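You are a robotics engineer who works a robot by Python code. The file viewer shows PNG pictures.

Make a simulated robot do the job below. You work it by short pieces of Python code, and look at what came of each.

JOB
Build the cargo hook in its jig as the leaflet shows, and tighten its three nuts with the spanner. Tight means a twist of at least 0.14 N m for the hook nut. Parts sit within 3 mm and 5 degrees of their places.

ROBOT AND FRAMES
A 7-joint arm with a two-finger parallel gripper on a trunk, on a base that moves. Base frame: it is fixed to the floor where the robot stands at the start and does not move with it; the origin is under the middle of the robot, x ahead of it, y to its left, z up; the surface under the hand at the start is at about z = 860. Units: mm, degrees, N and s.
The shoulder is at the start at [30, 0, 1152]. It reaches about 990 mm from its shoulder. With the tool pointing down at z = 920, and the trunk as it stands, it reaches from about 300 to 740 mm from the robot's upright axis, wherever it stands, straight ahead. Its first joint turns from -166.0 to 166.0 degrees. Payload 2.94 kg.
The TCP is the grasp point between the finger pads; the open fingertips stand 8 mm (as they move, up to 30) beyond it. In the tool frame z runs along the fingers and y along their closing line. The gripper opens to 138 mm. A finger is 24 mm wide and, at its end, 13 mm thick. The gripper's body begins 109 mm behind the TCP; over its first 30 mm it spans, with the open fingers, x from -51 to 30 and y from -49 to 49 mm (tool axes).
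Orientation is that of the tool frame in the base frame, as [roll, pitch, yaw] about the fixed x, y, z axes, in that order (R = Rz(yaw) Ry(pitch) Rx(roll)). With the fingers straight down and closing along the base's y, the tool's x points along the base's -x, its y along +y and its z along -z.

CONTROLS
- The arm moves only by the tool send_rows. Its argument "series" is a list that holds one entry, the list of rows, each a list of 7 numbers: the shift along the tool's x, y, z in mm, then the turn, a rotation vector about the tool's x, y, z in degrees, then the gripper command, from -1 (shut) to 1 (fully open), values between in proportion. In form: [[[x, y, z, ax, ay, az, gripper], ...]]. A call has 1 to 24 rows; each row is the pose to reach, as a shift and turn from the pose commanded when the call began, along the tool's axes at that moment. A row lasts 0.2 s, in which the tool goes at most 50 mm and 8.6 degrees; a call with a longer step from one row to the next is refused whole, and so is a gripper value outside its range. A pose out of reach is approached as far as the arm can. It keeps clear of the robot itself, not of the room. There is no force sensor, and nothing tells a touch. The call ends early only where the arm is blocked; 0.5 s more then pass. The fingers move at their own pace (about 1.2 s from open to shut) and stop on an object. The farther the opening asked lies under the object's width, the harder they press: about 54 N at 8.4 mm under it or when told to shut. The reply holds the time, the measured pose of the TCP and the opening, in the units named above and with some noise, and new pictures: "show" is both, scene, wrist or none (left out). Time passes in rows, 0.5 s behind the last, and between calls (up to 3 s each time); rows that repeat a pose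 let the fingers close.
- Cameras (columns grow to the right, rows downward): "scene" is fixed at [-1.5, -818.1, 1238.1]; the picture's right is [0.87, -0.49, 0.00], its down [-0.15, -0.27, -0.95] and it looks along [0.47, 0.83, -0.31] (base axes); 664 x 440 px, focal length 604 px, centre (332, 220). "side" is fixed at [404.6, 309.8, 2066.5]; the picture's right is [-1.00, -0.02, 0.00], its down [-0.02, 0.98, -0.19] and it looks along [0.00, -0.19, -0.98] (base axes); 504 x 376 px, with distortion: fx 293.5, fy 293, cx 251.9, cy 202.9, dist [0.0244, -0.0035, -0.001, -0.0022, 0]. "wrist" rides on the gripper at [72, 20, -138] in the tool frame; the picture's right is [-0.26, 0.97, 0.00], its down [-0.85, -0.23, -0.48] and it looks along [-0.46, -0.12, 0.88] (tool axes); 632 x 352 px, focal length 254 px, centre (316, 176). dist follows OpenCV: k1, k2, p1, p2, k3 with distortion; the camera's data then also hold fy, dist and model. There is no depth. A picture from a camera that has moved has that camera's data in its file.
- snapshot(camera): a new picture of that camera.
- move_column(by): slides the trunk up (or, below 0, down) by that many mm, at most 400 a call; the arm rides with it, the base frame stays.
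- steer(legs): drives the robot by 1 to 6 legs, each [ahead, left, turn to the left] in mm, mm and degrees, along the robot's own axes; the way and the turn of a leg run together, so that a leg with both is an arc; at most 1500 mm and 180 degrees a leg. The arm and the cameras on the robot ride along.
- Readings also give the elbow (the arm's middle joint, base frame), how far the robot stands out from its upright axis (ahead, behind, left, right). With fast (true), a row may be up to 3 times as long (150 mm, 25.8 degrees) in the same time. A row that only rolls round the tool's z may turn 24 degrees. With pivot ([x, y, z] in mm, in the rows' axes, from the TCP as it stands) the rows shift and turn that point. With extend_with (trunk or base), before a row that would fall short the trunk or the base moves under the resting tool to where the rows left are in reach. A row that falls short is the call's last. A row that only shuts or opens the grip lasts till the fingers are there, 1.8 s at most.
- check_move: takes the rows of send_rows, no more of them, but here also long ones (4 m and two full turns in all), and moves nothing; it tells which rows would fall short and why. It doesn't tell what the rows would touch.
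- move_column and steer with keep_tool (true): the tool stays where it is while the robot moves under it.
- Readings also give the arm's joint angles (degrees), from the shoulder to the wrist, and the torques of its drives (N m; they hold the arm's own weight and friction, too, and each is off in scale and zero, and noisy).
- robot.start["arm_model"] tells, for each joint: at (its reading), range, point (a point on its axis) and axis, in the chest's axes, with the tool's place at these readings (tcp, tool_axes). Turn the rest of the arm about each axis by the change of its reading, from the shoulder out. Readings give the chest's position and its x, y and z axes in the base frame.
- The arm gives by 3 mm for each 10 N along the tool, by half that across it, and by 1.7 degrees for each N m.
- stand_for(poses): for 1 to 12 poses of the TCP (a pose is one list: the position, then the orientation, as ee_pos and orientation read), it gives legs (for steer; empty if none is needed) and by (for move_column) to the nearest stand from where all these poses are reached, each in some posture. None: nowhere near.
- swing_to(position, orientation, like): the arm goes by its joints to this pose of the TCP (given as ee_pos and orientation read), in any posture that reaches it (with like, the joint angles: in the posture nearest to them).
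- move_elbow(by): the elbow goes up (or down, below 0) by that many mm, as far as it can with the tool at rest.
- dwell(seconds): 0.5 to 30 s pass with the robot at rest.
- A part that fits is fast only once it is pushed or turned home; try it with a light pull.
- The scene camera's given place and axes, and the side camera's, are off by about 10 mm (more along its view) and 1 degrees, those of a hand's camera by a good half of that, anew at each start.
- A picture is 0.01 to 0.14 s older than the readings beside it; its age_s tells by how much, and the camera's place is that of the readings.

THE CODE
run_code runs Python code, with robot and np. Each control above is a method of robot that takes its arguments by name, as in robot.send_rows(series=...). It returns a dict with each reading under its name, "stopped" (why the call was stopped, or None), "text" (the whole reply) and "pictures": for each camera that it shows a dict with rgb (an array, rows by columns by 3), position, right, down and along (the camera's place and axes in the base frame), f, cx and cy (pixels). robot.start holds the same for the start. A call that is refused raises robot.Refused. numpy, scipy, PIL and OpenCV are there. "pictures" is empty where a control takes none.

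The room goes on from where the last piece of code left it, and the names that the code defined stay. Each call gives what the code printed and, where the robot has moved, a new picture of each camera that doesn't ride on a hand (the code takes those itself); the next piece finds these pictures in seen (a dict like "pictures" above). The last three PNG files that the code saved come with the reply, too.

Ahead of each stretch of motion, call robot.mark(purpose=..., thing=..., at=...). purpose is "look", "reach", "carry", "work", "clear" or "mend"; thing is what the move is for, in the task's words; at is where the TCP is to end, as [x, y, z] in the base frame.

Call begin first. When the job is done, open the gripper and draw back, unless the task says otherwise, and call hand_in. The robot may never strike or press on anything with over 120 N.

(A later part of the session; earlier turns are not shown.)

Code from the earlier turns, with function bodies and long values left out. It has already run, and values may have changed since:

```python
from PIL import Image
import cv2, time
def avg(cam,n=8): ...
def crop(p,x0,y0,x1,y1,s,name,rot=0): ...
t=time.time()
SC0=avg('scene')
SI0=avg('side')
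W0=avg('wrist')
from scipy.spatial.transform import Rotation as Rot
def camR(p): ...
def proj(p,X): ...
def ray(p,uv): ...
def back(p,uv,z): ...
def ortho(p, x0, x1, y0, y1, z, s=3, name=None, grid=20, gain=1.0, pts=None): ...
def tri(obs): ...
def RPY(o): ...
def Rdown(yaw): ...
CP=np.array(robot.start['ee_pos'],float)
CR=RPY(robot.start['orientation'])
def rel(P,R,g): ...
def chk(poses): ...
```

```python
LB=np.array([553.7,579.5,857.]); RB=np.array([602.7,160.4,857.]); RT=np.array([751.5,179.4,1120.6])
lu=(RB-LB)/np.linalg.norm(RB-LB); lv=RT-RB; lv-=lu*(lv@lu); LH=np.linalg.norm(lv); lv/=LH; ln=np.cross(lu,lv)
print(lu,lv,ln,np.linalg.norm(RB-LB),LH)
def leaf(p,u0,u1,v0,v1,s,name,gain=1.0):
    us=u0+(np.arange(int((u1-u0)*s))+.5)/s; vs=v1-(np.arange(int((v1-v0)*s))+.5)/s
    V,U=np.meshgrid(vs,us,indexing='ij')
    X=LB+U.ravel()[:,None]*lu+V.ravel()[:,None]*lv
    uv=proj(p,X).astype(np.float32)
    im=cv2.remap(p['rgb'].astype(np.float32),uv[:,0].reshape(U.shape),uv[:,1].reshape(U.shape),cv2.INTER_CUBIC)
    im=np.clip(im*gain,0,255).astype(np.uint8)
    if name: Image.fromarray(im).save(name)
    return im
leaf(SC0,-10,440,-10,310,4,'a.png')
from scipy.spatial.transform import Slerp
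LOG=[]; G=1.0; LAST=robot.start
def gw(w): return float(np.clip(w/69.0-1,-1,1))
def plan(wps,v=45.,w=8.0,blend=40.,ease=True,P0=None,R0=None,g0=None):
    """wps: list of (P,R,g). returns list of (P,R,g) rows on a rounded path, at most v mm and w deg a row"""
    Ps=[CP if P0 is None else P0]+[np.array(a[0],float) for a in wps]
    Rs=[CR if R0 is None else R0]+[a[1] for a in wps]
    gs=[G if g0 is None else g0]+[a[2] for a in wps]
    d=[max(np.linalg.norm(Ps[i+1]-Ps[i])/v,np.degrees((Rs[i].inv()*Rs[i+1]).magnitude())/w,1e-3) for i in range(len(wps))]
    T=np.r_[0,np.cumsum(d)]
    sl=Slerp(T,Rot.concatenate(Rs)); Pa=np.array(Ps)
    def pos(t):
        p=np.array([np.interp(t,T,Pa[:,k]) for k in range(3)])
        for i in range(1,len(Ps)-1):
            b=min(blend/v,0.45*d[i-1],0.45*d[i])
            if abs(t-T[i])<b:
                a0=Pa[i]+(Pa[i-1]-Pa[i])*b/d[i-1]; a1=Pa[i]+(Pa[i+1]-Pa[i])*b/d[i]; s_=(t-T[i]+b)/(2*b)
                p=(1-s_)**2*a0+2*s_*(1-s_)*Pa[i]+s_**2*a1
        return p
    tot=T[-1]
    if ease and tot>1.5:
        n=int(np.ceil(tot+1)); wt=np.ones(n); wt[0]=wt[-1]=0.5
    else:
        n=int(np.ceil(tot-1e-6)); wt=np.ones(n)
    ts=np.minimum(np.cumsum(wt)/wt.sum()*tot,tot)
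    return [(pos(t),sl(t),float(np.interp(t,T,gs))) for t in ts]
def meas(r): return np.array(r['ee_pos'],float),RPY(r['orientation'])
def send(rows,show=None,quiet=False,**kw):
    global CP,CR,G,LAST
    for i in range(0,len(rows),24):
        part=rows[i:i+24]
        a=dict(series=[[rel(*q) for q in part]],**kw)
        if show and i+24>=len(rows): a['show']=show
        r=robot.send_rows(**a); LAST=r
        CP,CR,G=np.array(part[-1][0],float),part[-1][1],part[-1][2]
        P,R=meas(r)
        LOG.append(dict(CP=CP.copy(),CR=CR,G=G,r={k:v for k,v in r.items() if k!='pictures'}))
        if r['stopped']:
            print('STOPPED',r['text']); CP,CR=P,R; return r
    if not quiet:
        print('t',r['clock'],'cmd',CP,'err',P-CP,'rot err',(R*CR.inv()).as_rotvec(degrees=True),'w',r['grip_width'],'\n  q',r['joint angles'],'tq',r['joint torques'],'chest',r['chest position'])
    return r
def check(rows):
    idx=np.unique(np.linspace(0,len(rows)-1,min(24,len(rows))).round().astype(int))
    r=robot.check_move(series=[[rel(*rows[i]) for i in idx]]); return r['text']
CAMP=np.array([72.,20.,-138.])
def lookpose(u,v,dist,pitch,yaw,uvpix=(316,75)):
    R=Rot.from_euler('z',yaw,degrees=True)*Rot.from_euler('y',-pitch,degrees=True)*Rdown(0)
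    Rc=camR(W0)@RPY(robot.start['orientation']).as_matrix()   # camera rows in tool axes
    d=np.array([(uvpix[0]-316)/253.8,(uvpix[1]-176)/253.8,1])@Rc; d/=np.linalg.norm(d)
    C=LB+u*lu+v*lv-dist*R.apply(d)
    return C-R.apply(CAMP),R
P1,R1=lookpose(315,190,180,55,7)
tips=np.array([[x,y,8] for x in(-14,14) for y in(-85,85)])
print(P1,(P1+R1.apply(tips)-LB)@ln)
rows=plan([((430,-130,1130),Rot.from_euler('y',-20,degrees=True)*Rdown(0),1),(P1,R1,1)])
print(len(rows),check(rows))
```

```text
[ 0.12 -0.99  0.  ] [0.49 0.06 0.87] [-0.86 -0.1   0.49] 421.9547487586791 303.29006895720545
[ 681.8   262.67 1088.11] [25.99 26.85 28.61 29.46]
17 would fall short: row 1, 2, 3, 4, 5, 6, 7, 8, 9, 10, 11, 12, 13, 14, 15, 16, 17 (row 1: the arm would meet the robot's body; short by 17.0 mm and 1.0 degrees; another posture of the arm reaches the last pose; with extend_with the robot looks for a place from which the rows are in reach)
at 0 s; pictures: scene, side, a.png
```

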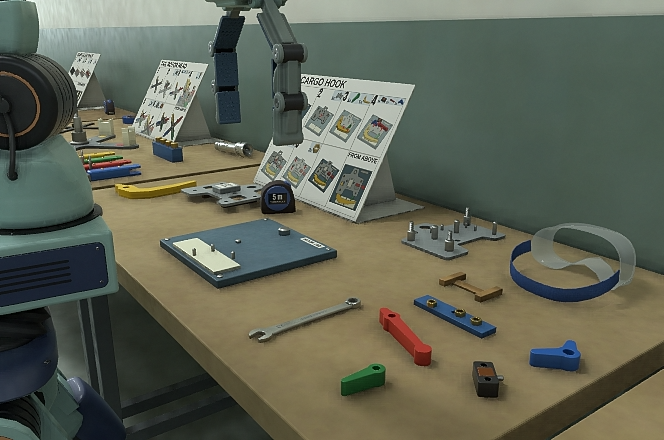

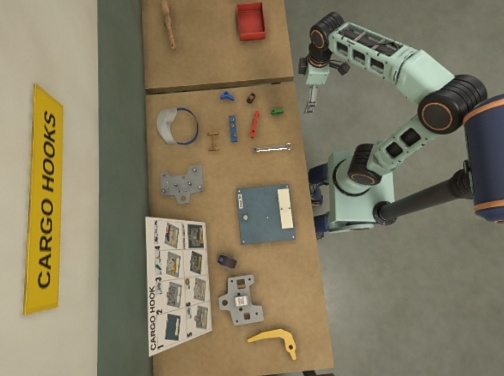

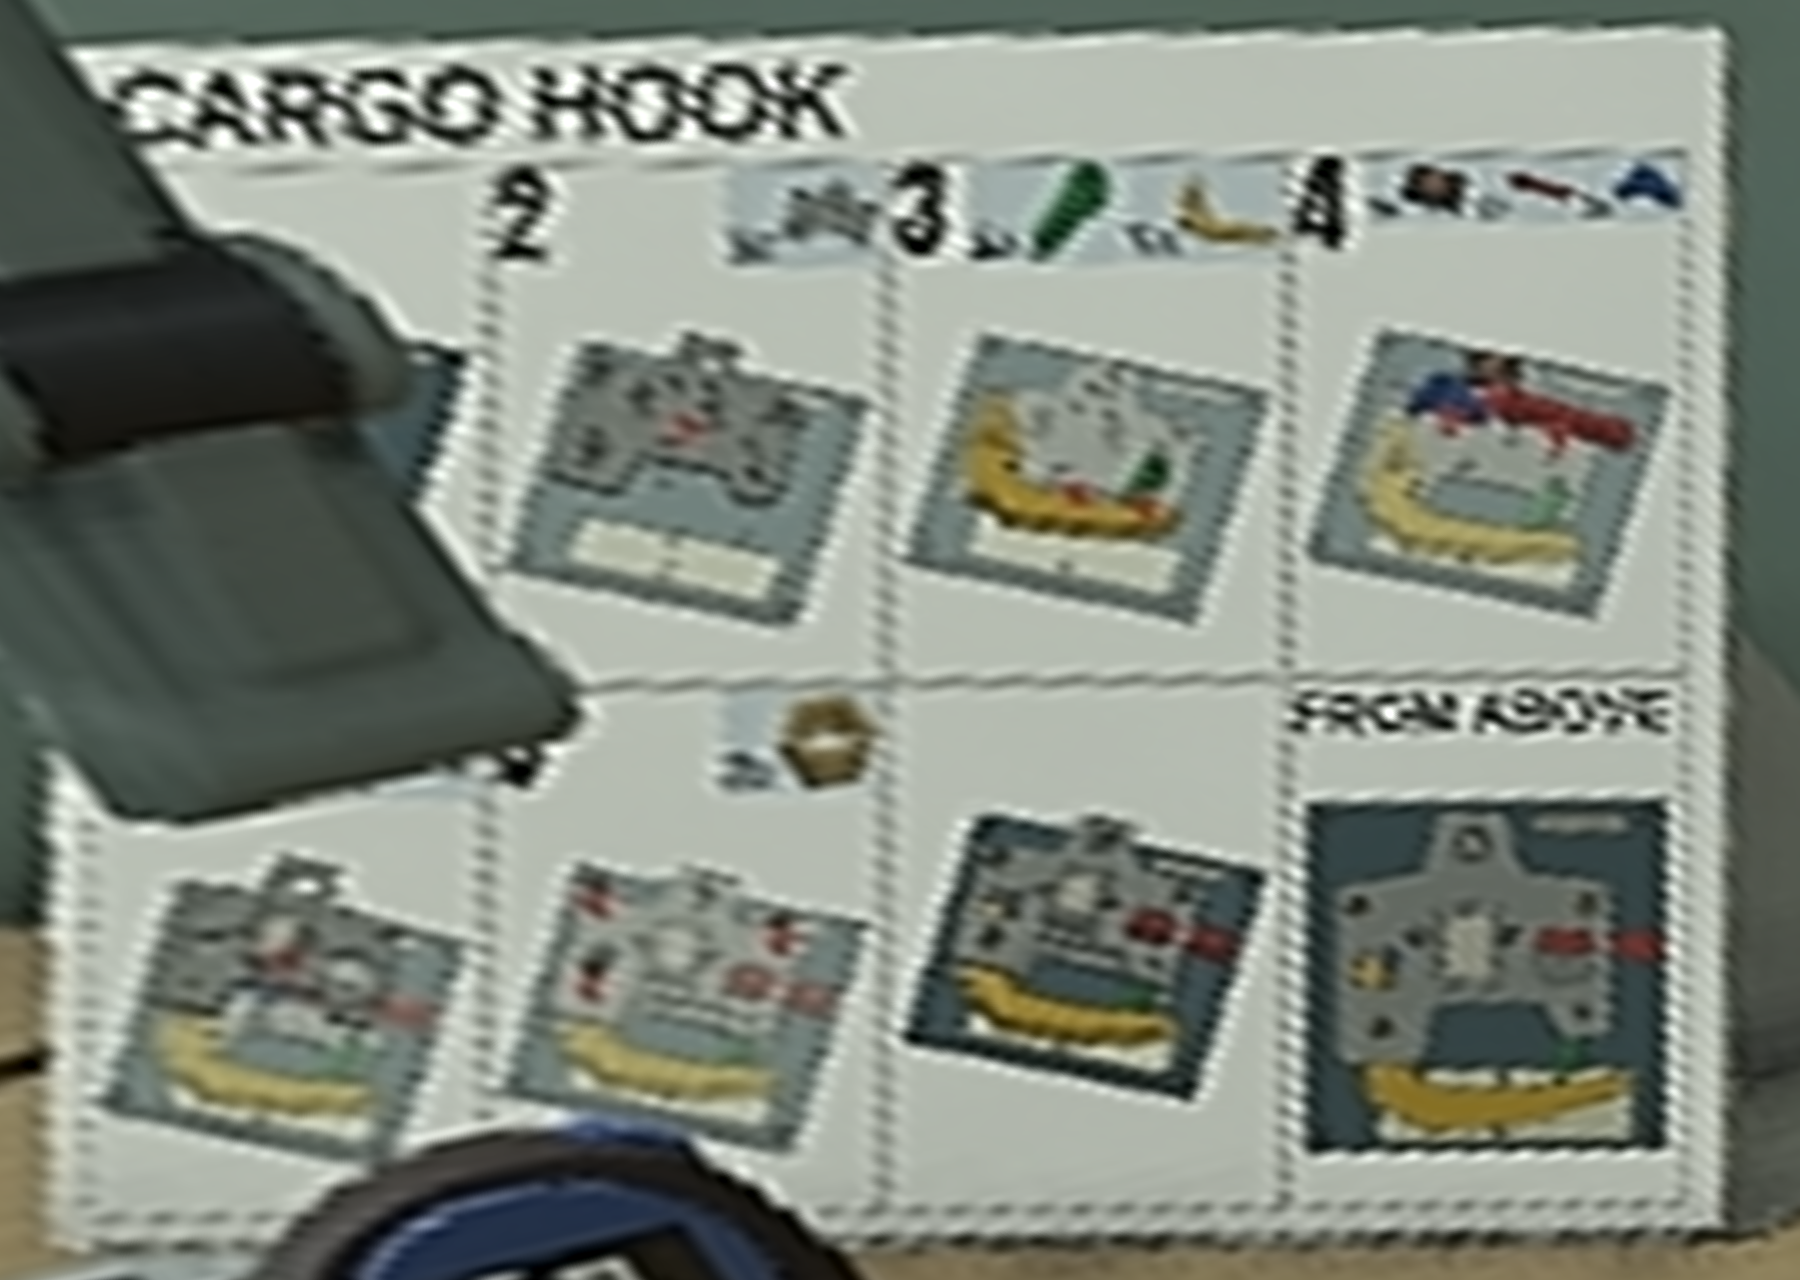

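```python
def Rp(pitch,yaw): return Rot.from_euler('z',yaw,degrees=True)*Rot.from_euler('y',-pitch,degrees=True)*Rdown(0)
P1,R1=lookpose(318,190,182,55,7)
for mid,pit in [((430,-130,1130),0),((450,-260,1130),0),((450,-260,1130),10),((500,-150,1080),0),((500,-150,1080),10),((520,-100,1100),20),((450,-200,1050),10)]:
    rows=plan([(mid,Rp(pit,0),1),((600,200,1100),Rp(45,7),1),(P1,R1,1)])
    print(mid,pit,len(rows),check(rows)[-230:])
```

```text
(430, -130, 1130) 0 18 every row is in reach
(450, -260, 1130) 0 20 every row is in reach
(450, -260, 1130) 10 20 every row is in reach
(500, -150, 1080) 0 19 every row is in reach
(500, -150, 1080) 10 19 every row is in reach
(520, -100, 1100) 20 18 every row is in reach
(450, -200, 1050) 10 19 every row is in reach
at 0 s; pictures: scene, side
```

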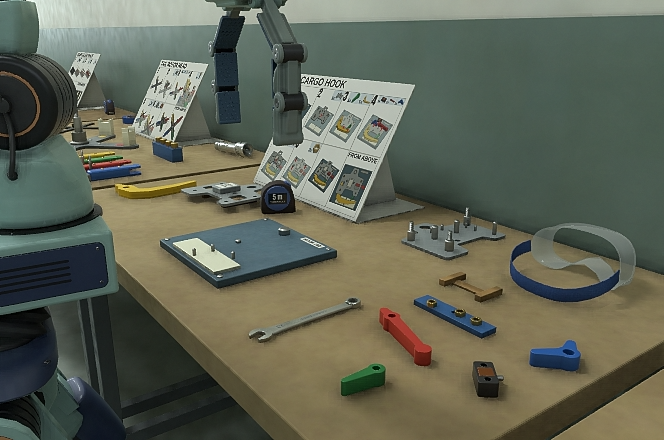

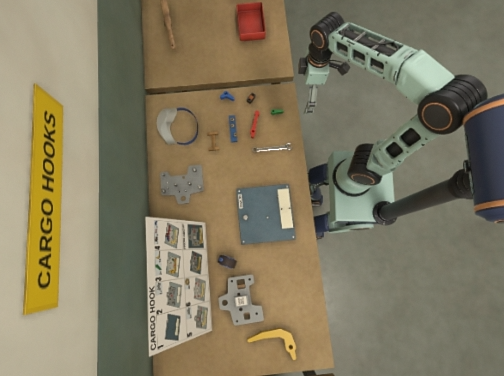

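```python
VIEWS={}
def shot(name,n=6):
    p=avg('wrist',n); p['ee']=np.array(LAST['ee_pos']); p['ori']=np.array(LAST['orientation']); p['CP']=CP.copy(); p['CR']=CR; p['w']=LAST['grip_width']; p['q']=np.array(LAST['joint angles'])
    VIEWS[name]=p; return p
W0.update(ee=np.array(robot.start['ee_pos']),ori=np.array(robot.start['orientation']),CP=CP.copy(),CR=CR,w=137.6,q=np.array(robot.start['joint angles'])); VIEWS['start']=W0
PA=np.array([455,85,1030.])
rows=plan([((430,-130,1100),Rp(0,0),1),(PA,Rp(0,6),1)],blend=120)
print(check(rows+plan([((600,220,1080),Rp(45,7),1),(P1,R1,1)],P0=PA,R0=Rp(0,6))))
robot.mark(purpose='look',thing='jig and leaflet',at=PA.tolist())
r=send(rows)
p=shot('jig1'); crop(p,0,0,632,352,3,'a.png')
print(p['position'],p['along'],p['right'])
```

```text
every row is in reach
t 3.0 cmd [ 455.   85. 1030.] err [ 0.3 -0.3 -0.5] rot err [ 0.09  0.11 -0.1 ] w 137.6 
  q [-12.7, 16.4, -1.6, 111.0, 0.6, 52.8, 4.8] tq [-0.95, -14.29, -0.69, -6.82, 0.08, 0.1, 0.05] chest [0.0, -0.6, 1152.1]
[ 380.3   95.6 1168.1] [ 0.47 -0.08 -0.88] [ 0.16  0.99 -0.  ]
at 3 s; pictures: scene, side, a.png
```

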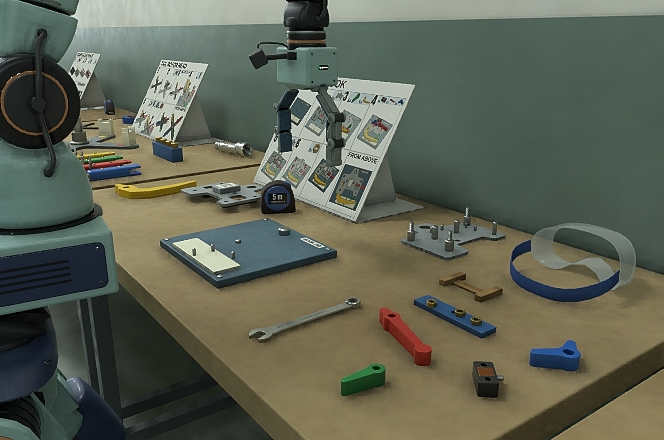

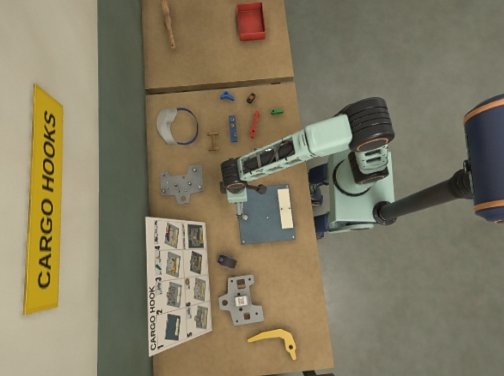

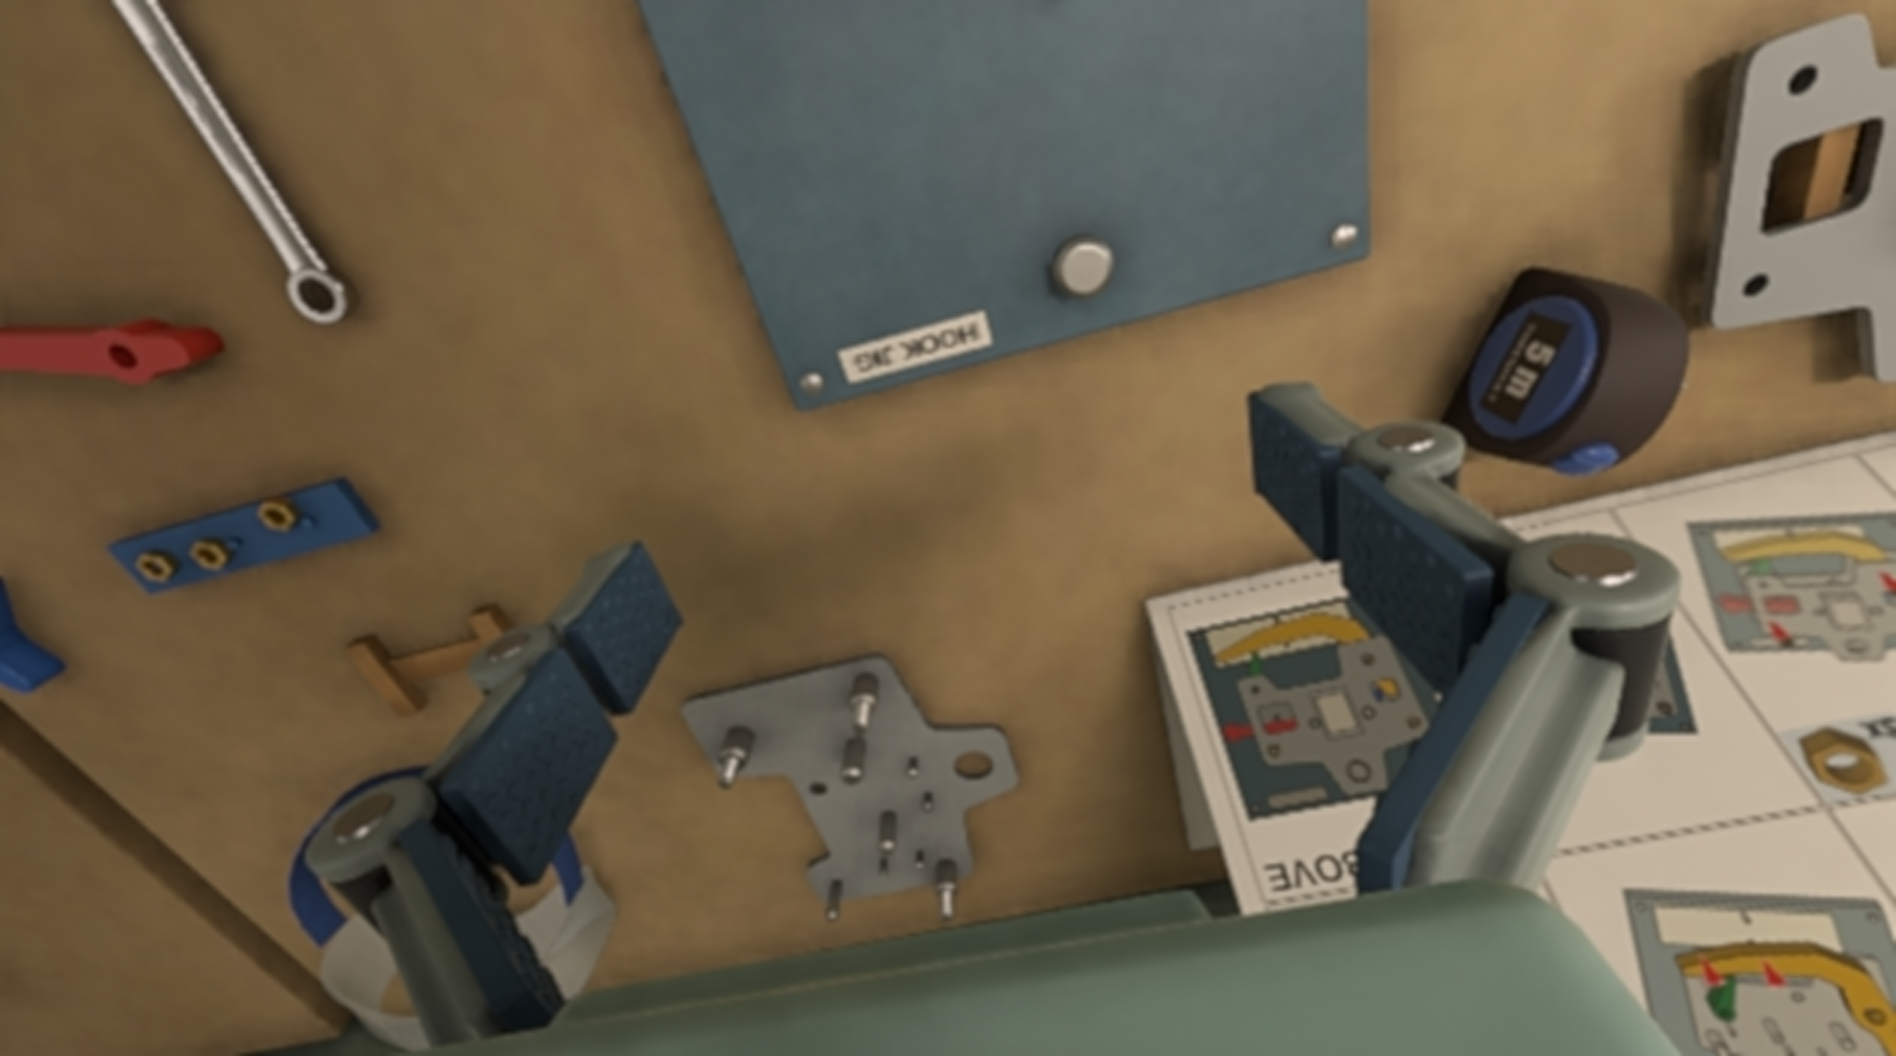

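```python
SC1=avg('scene',4)
rows=plan([((590,215,1075),Rp(42,7),1),(P1,R1,1)],blend=60)
print(check(rows))
print(min(((P+R.apply(tips)-LB)@ln).min() for P,R,g in rows))
robot.mark(purpose='look',thing='leaflet',at=P1.tolist())
r=send(rows)
p=shot('leaf1',12); crop(p,0,0,632,352,3,'a.png')
leaf(p,200,430,130,290,8,'b.png')
```

```text
every row is in reach
27.99368841839501
t 5.5 cmd [ 680.4   259.54 1089.06] err [0.6  1.26 0.64] rot err [0.11 0.01 0.16] w 137.6 
  q [-61.1, 35.9, -43.7, 102.6, -34.9, -2.5, 63.5] tq [-0.76, -16.35, -5.13, -6.98, 0.21, -0.71, 0.06] chest [0.1, -0.4, 1152.1]
at 5 s; pictures: scene, side, a.png, b.png
```

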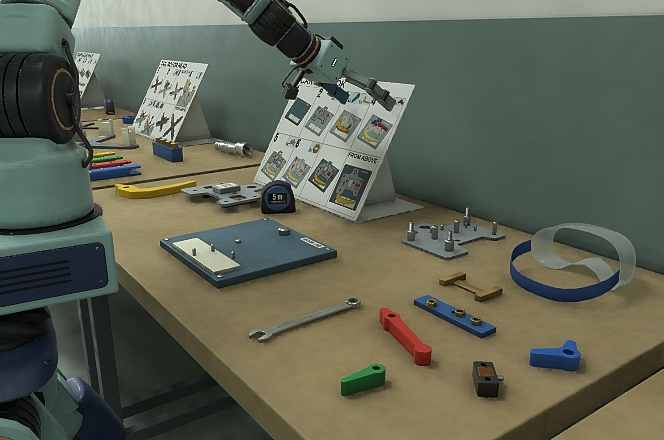

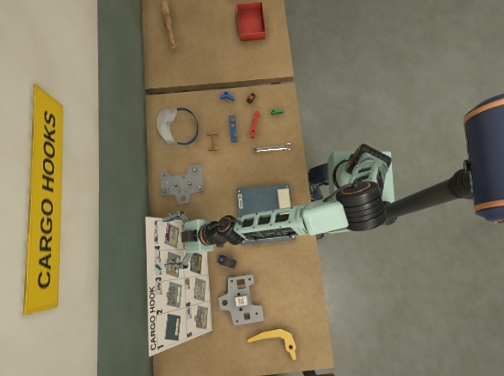

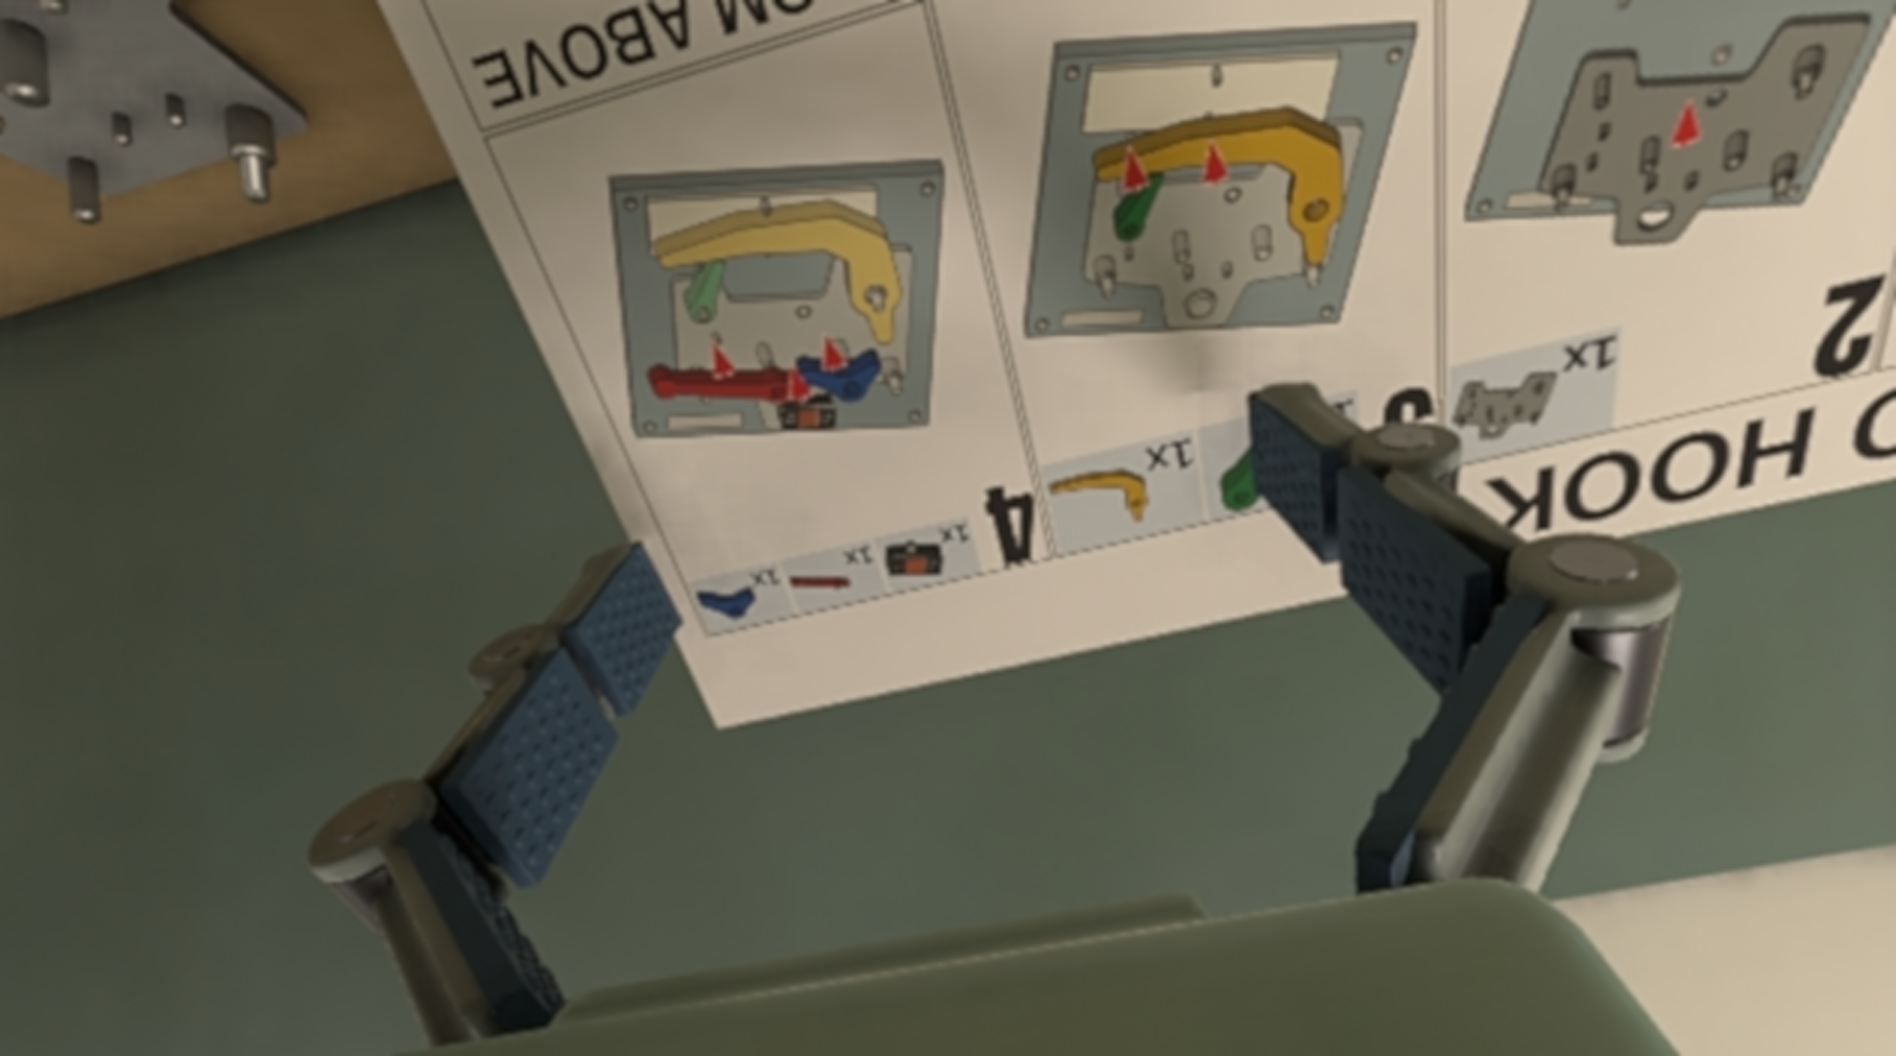

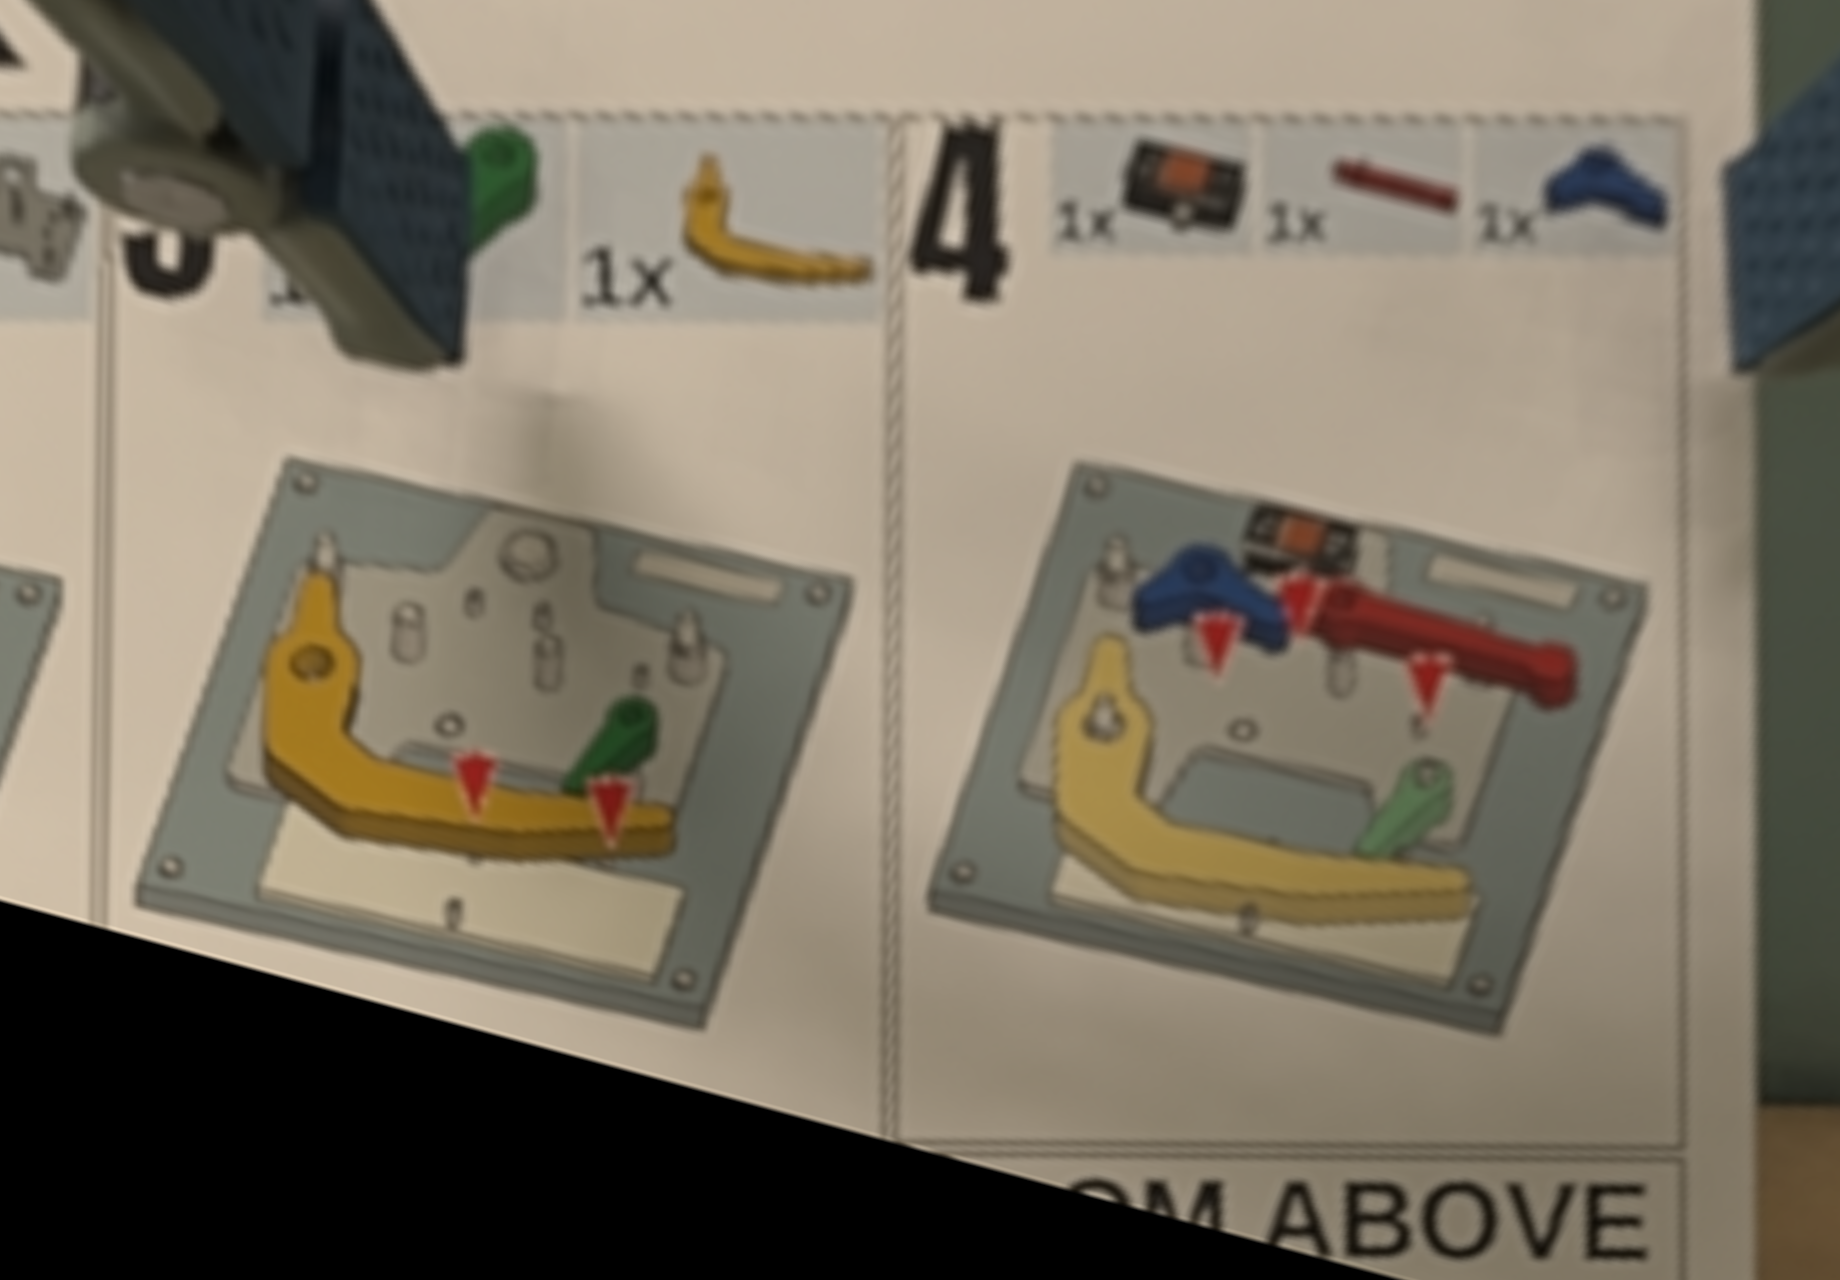

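```python
p=shot('leaf1',40)
def sharpen(p,sig=0.8,k=0.01):
    im=p['rgb'].astype(np.float64); im=np.pad(im,((16,16),(16,16),(0,0)),mode='reflect')
    fy=np.fft.fftfreq(im.shape[0])[:,None]; fx=np.fft.fftfreq(im.shape[1])[None,:]
    H=np.exp(-2*np.pi**2*sig**2*(fx**2+fy**2)); Wn=H/(H*H+k)*(1+k)
    o=np.real(np.fft.ifft2(np.fft.fft2(im,axes=(0,1))*Wn[...,None],axes=(0,1)))[16:-16,16:-16]
    q=dict(p); q['rgb']=o; return q
ps=sharpen(p,0.8,0.02)
leaf(ps,310,412,155,280,14,'a.png',1.25)
leaf(ps,210,312,155,280,14,'b.png',1.25)
leaf(ps,110,212,165,280,14,'c.png',1.25)
```

```text
at 5 s; pictures: a.png, b.png, c.png
```

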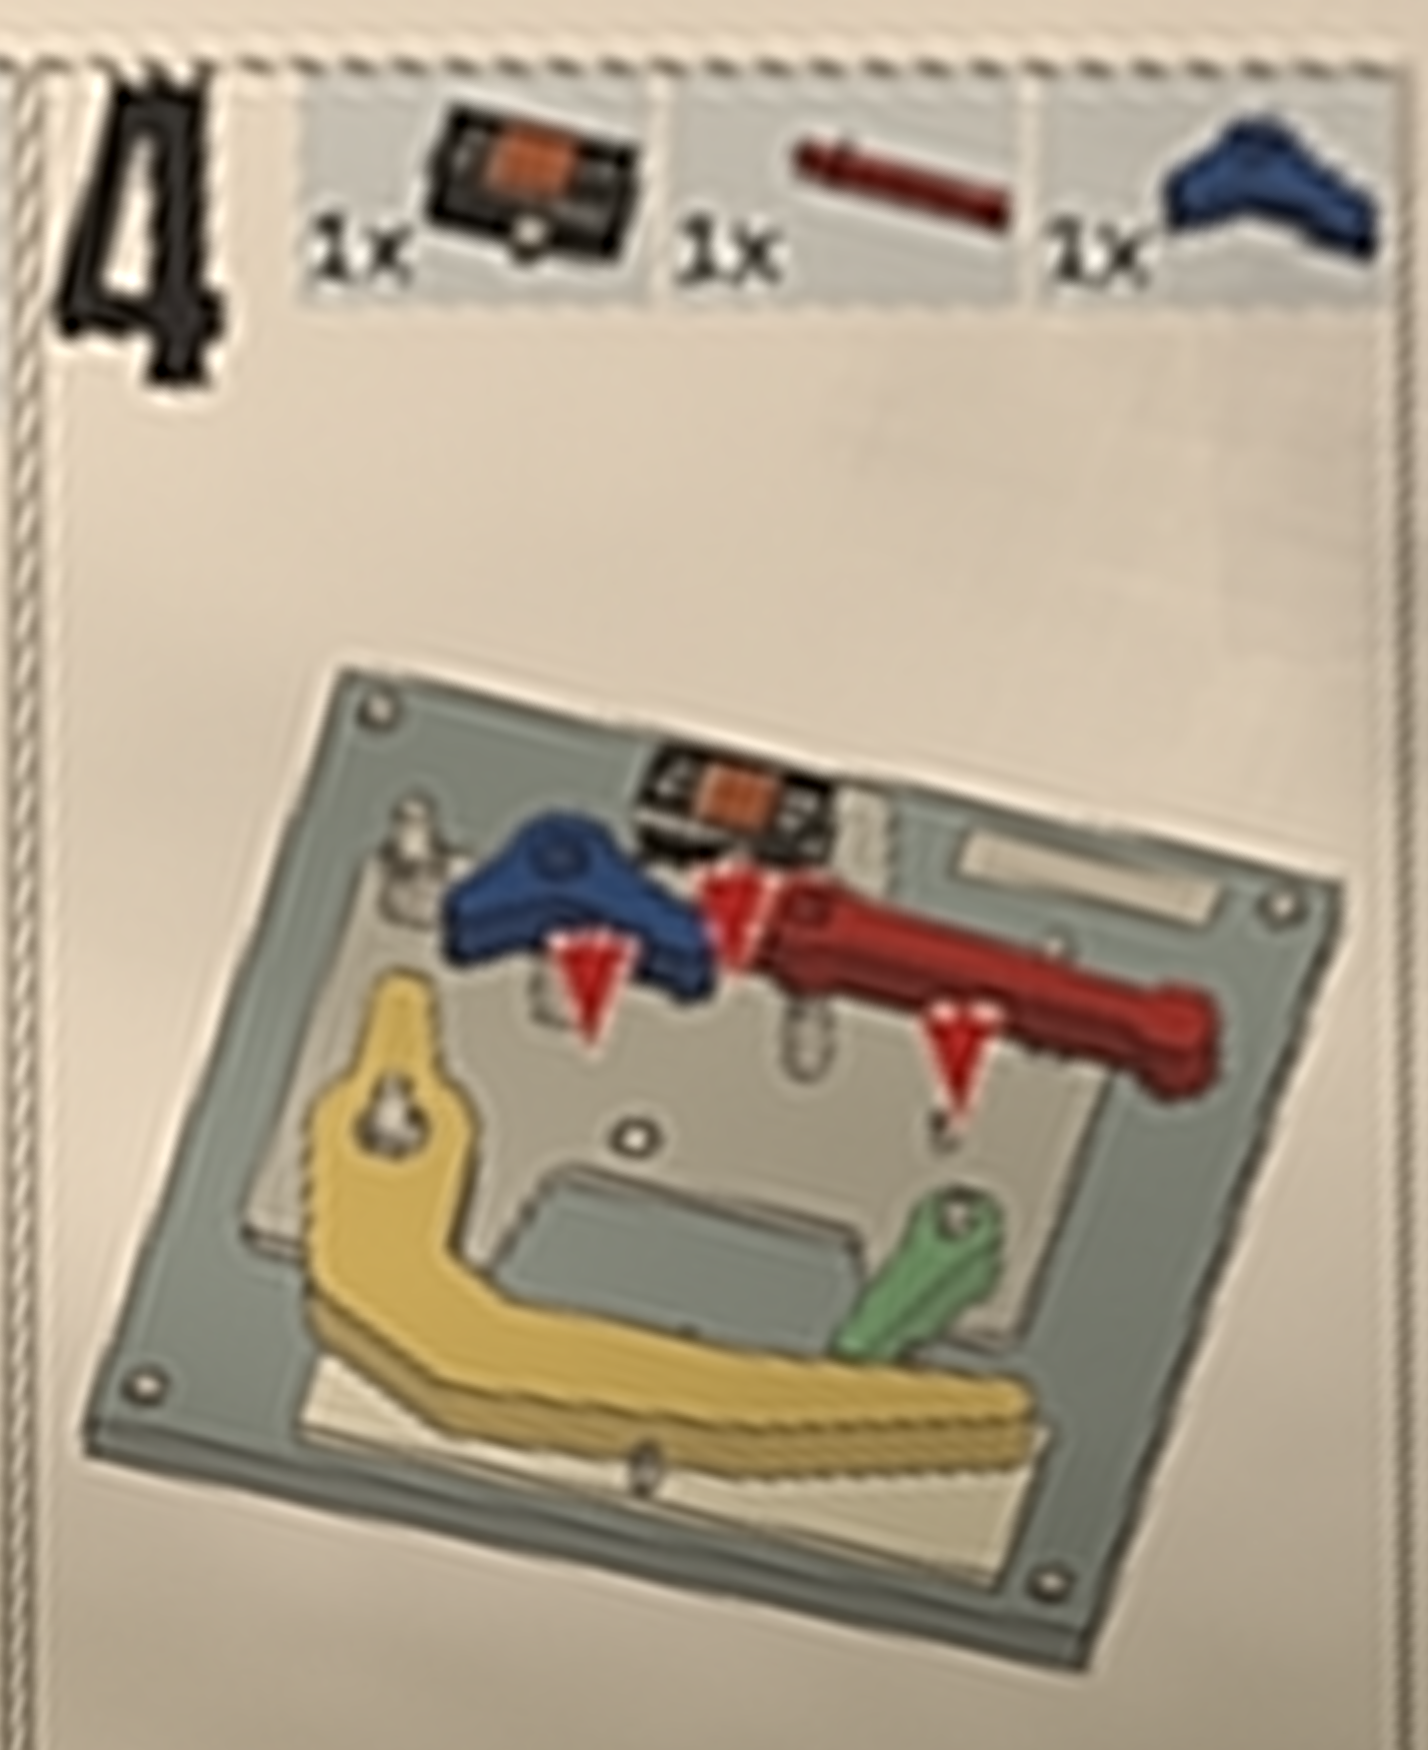

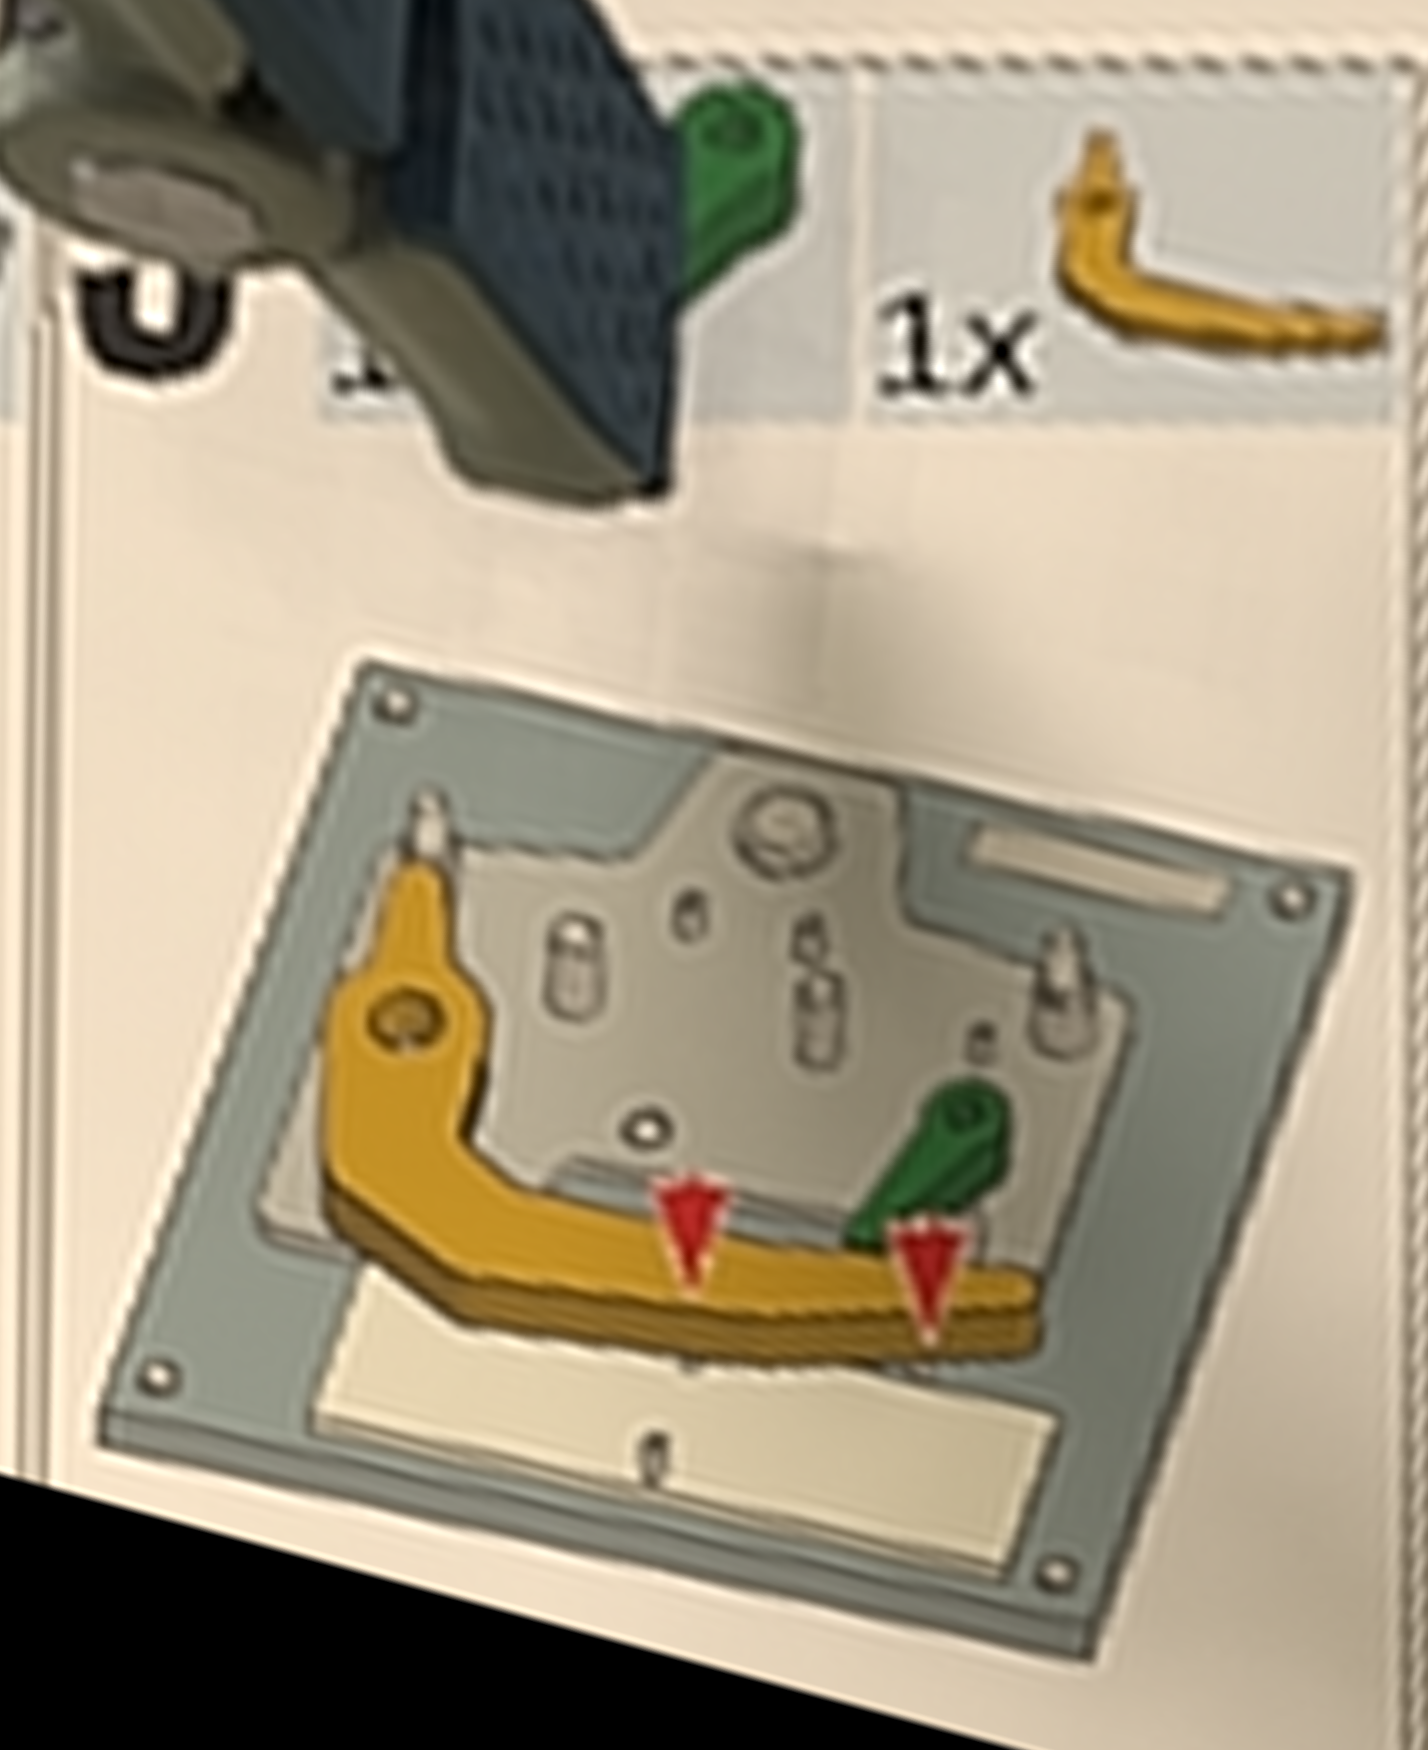

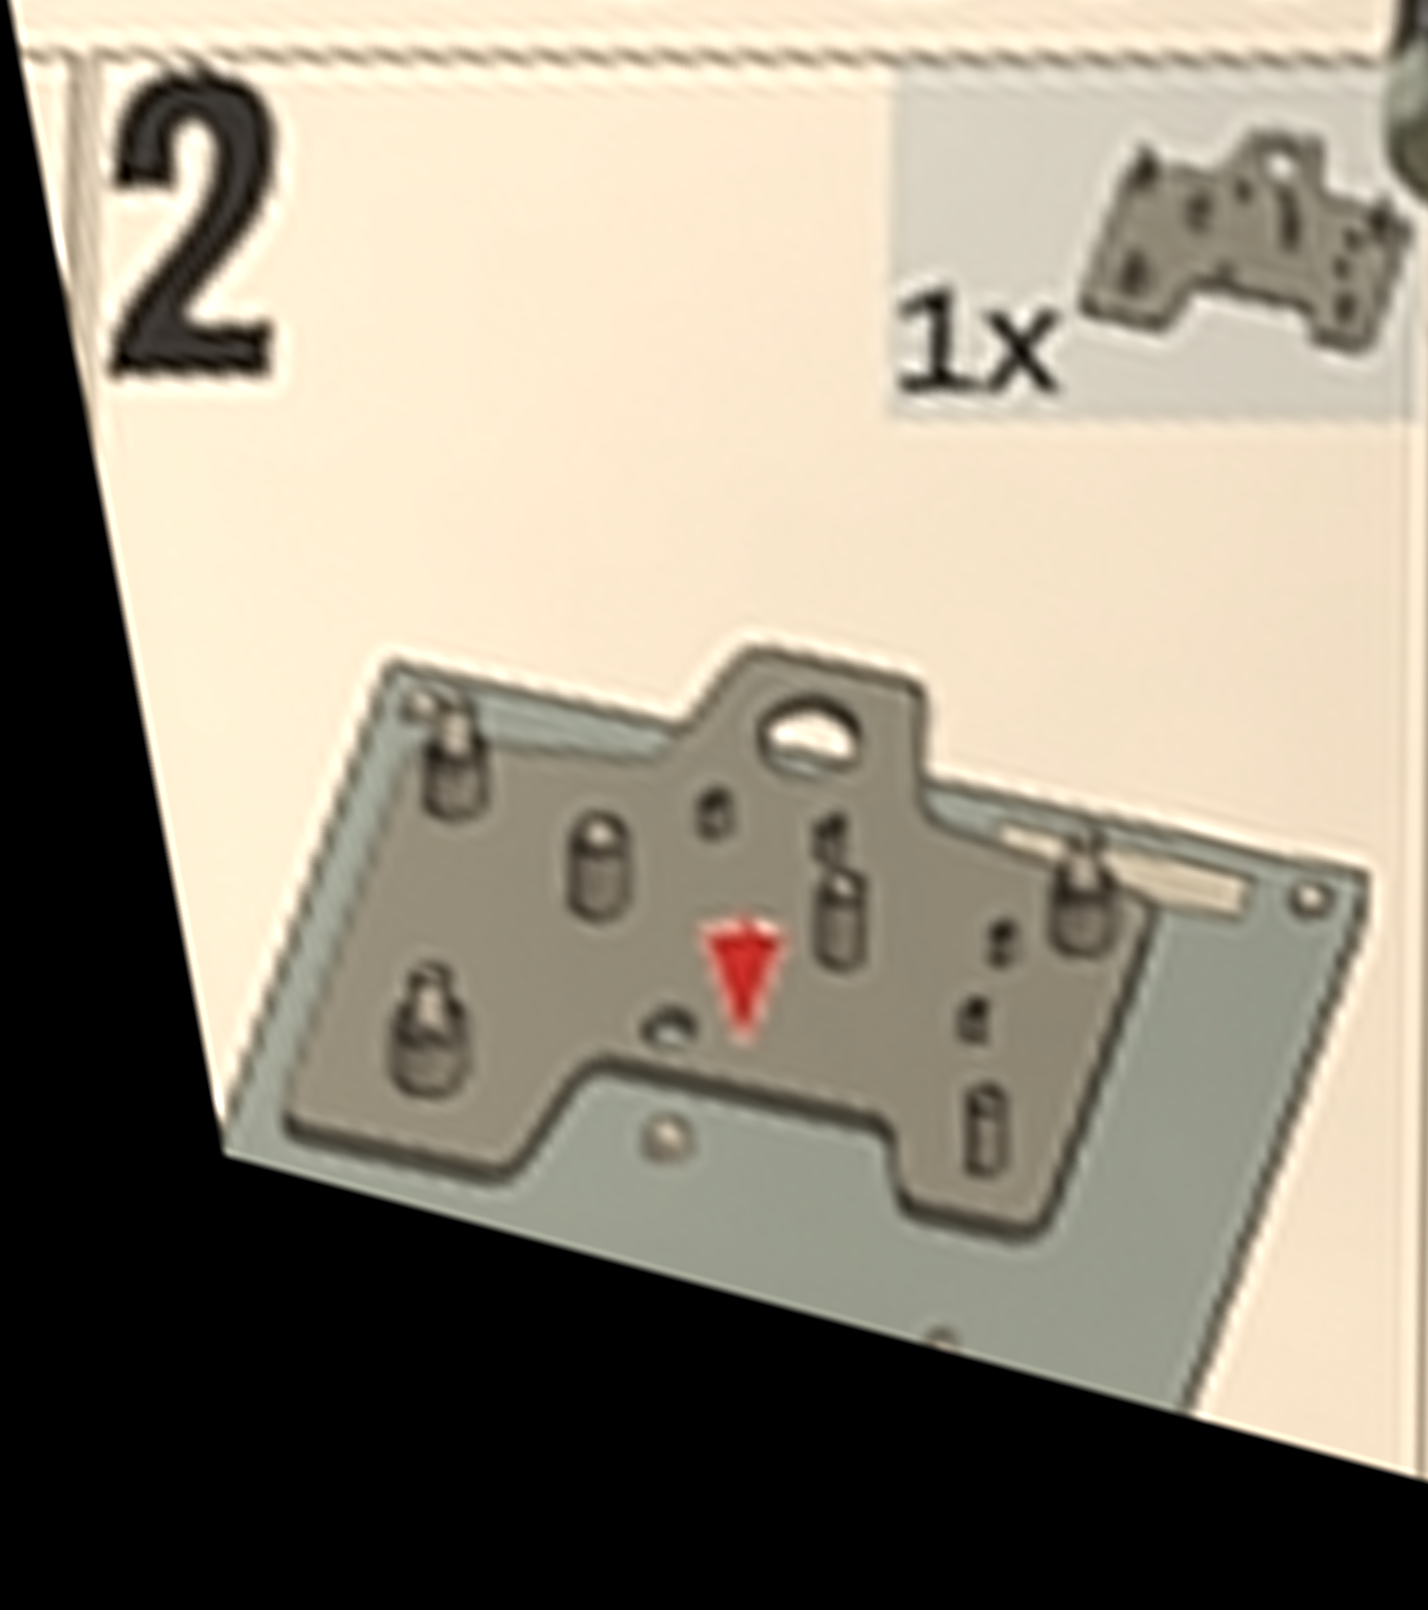

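```python
pj=sharpen(VIEWS['jig1'],0.8,0.03)
leaf(pj,100,425,0,150,5.5,'a.png',1.2)
# un-project panel 4 to a top view with the jig's four screws
im4=leaf(ps,310,412,155,280,14,None,1.25)
src=np.float32([[377,708],[1282,906],[1050,1583],[146,1385]])
print(back(SI0,[(243.3,241.5),(238.7,191),(287.5,186.3),(293.3,237)],872))
crop(sharpen(W0,0.8,0.04),460,0,632,190,7,'b.png')
crop(pj,215,205,355,315,11,'c.png')
```

```text
[[438.91 238.97 872.  ]
 [464.09  29.67 872.  ]
 [260.22   4.71 872.  ]
 [236.78 216.24 872.  ]]
at 5 s; pictures: a.png, b.png, c.png
```

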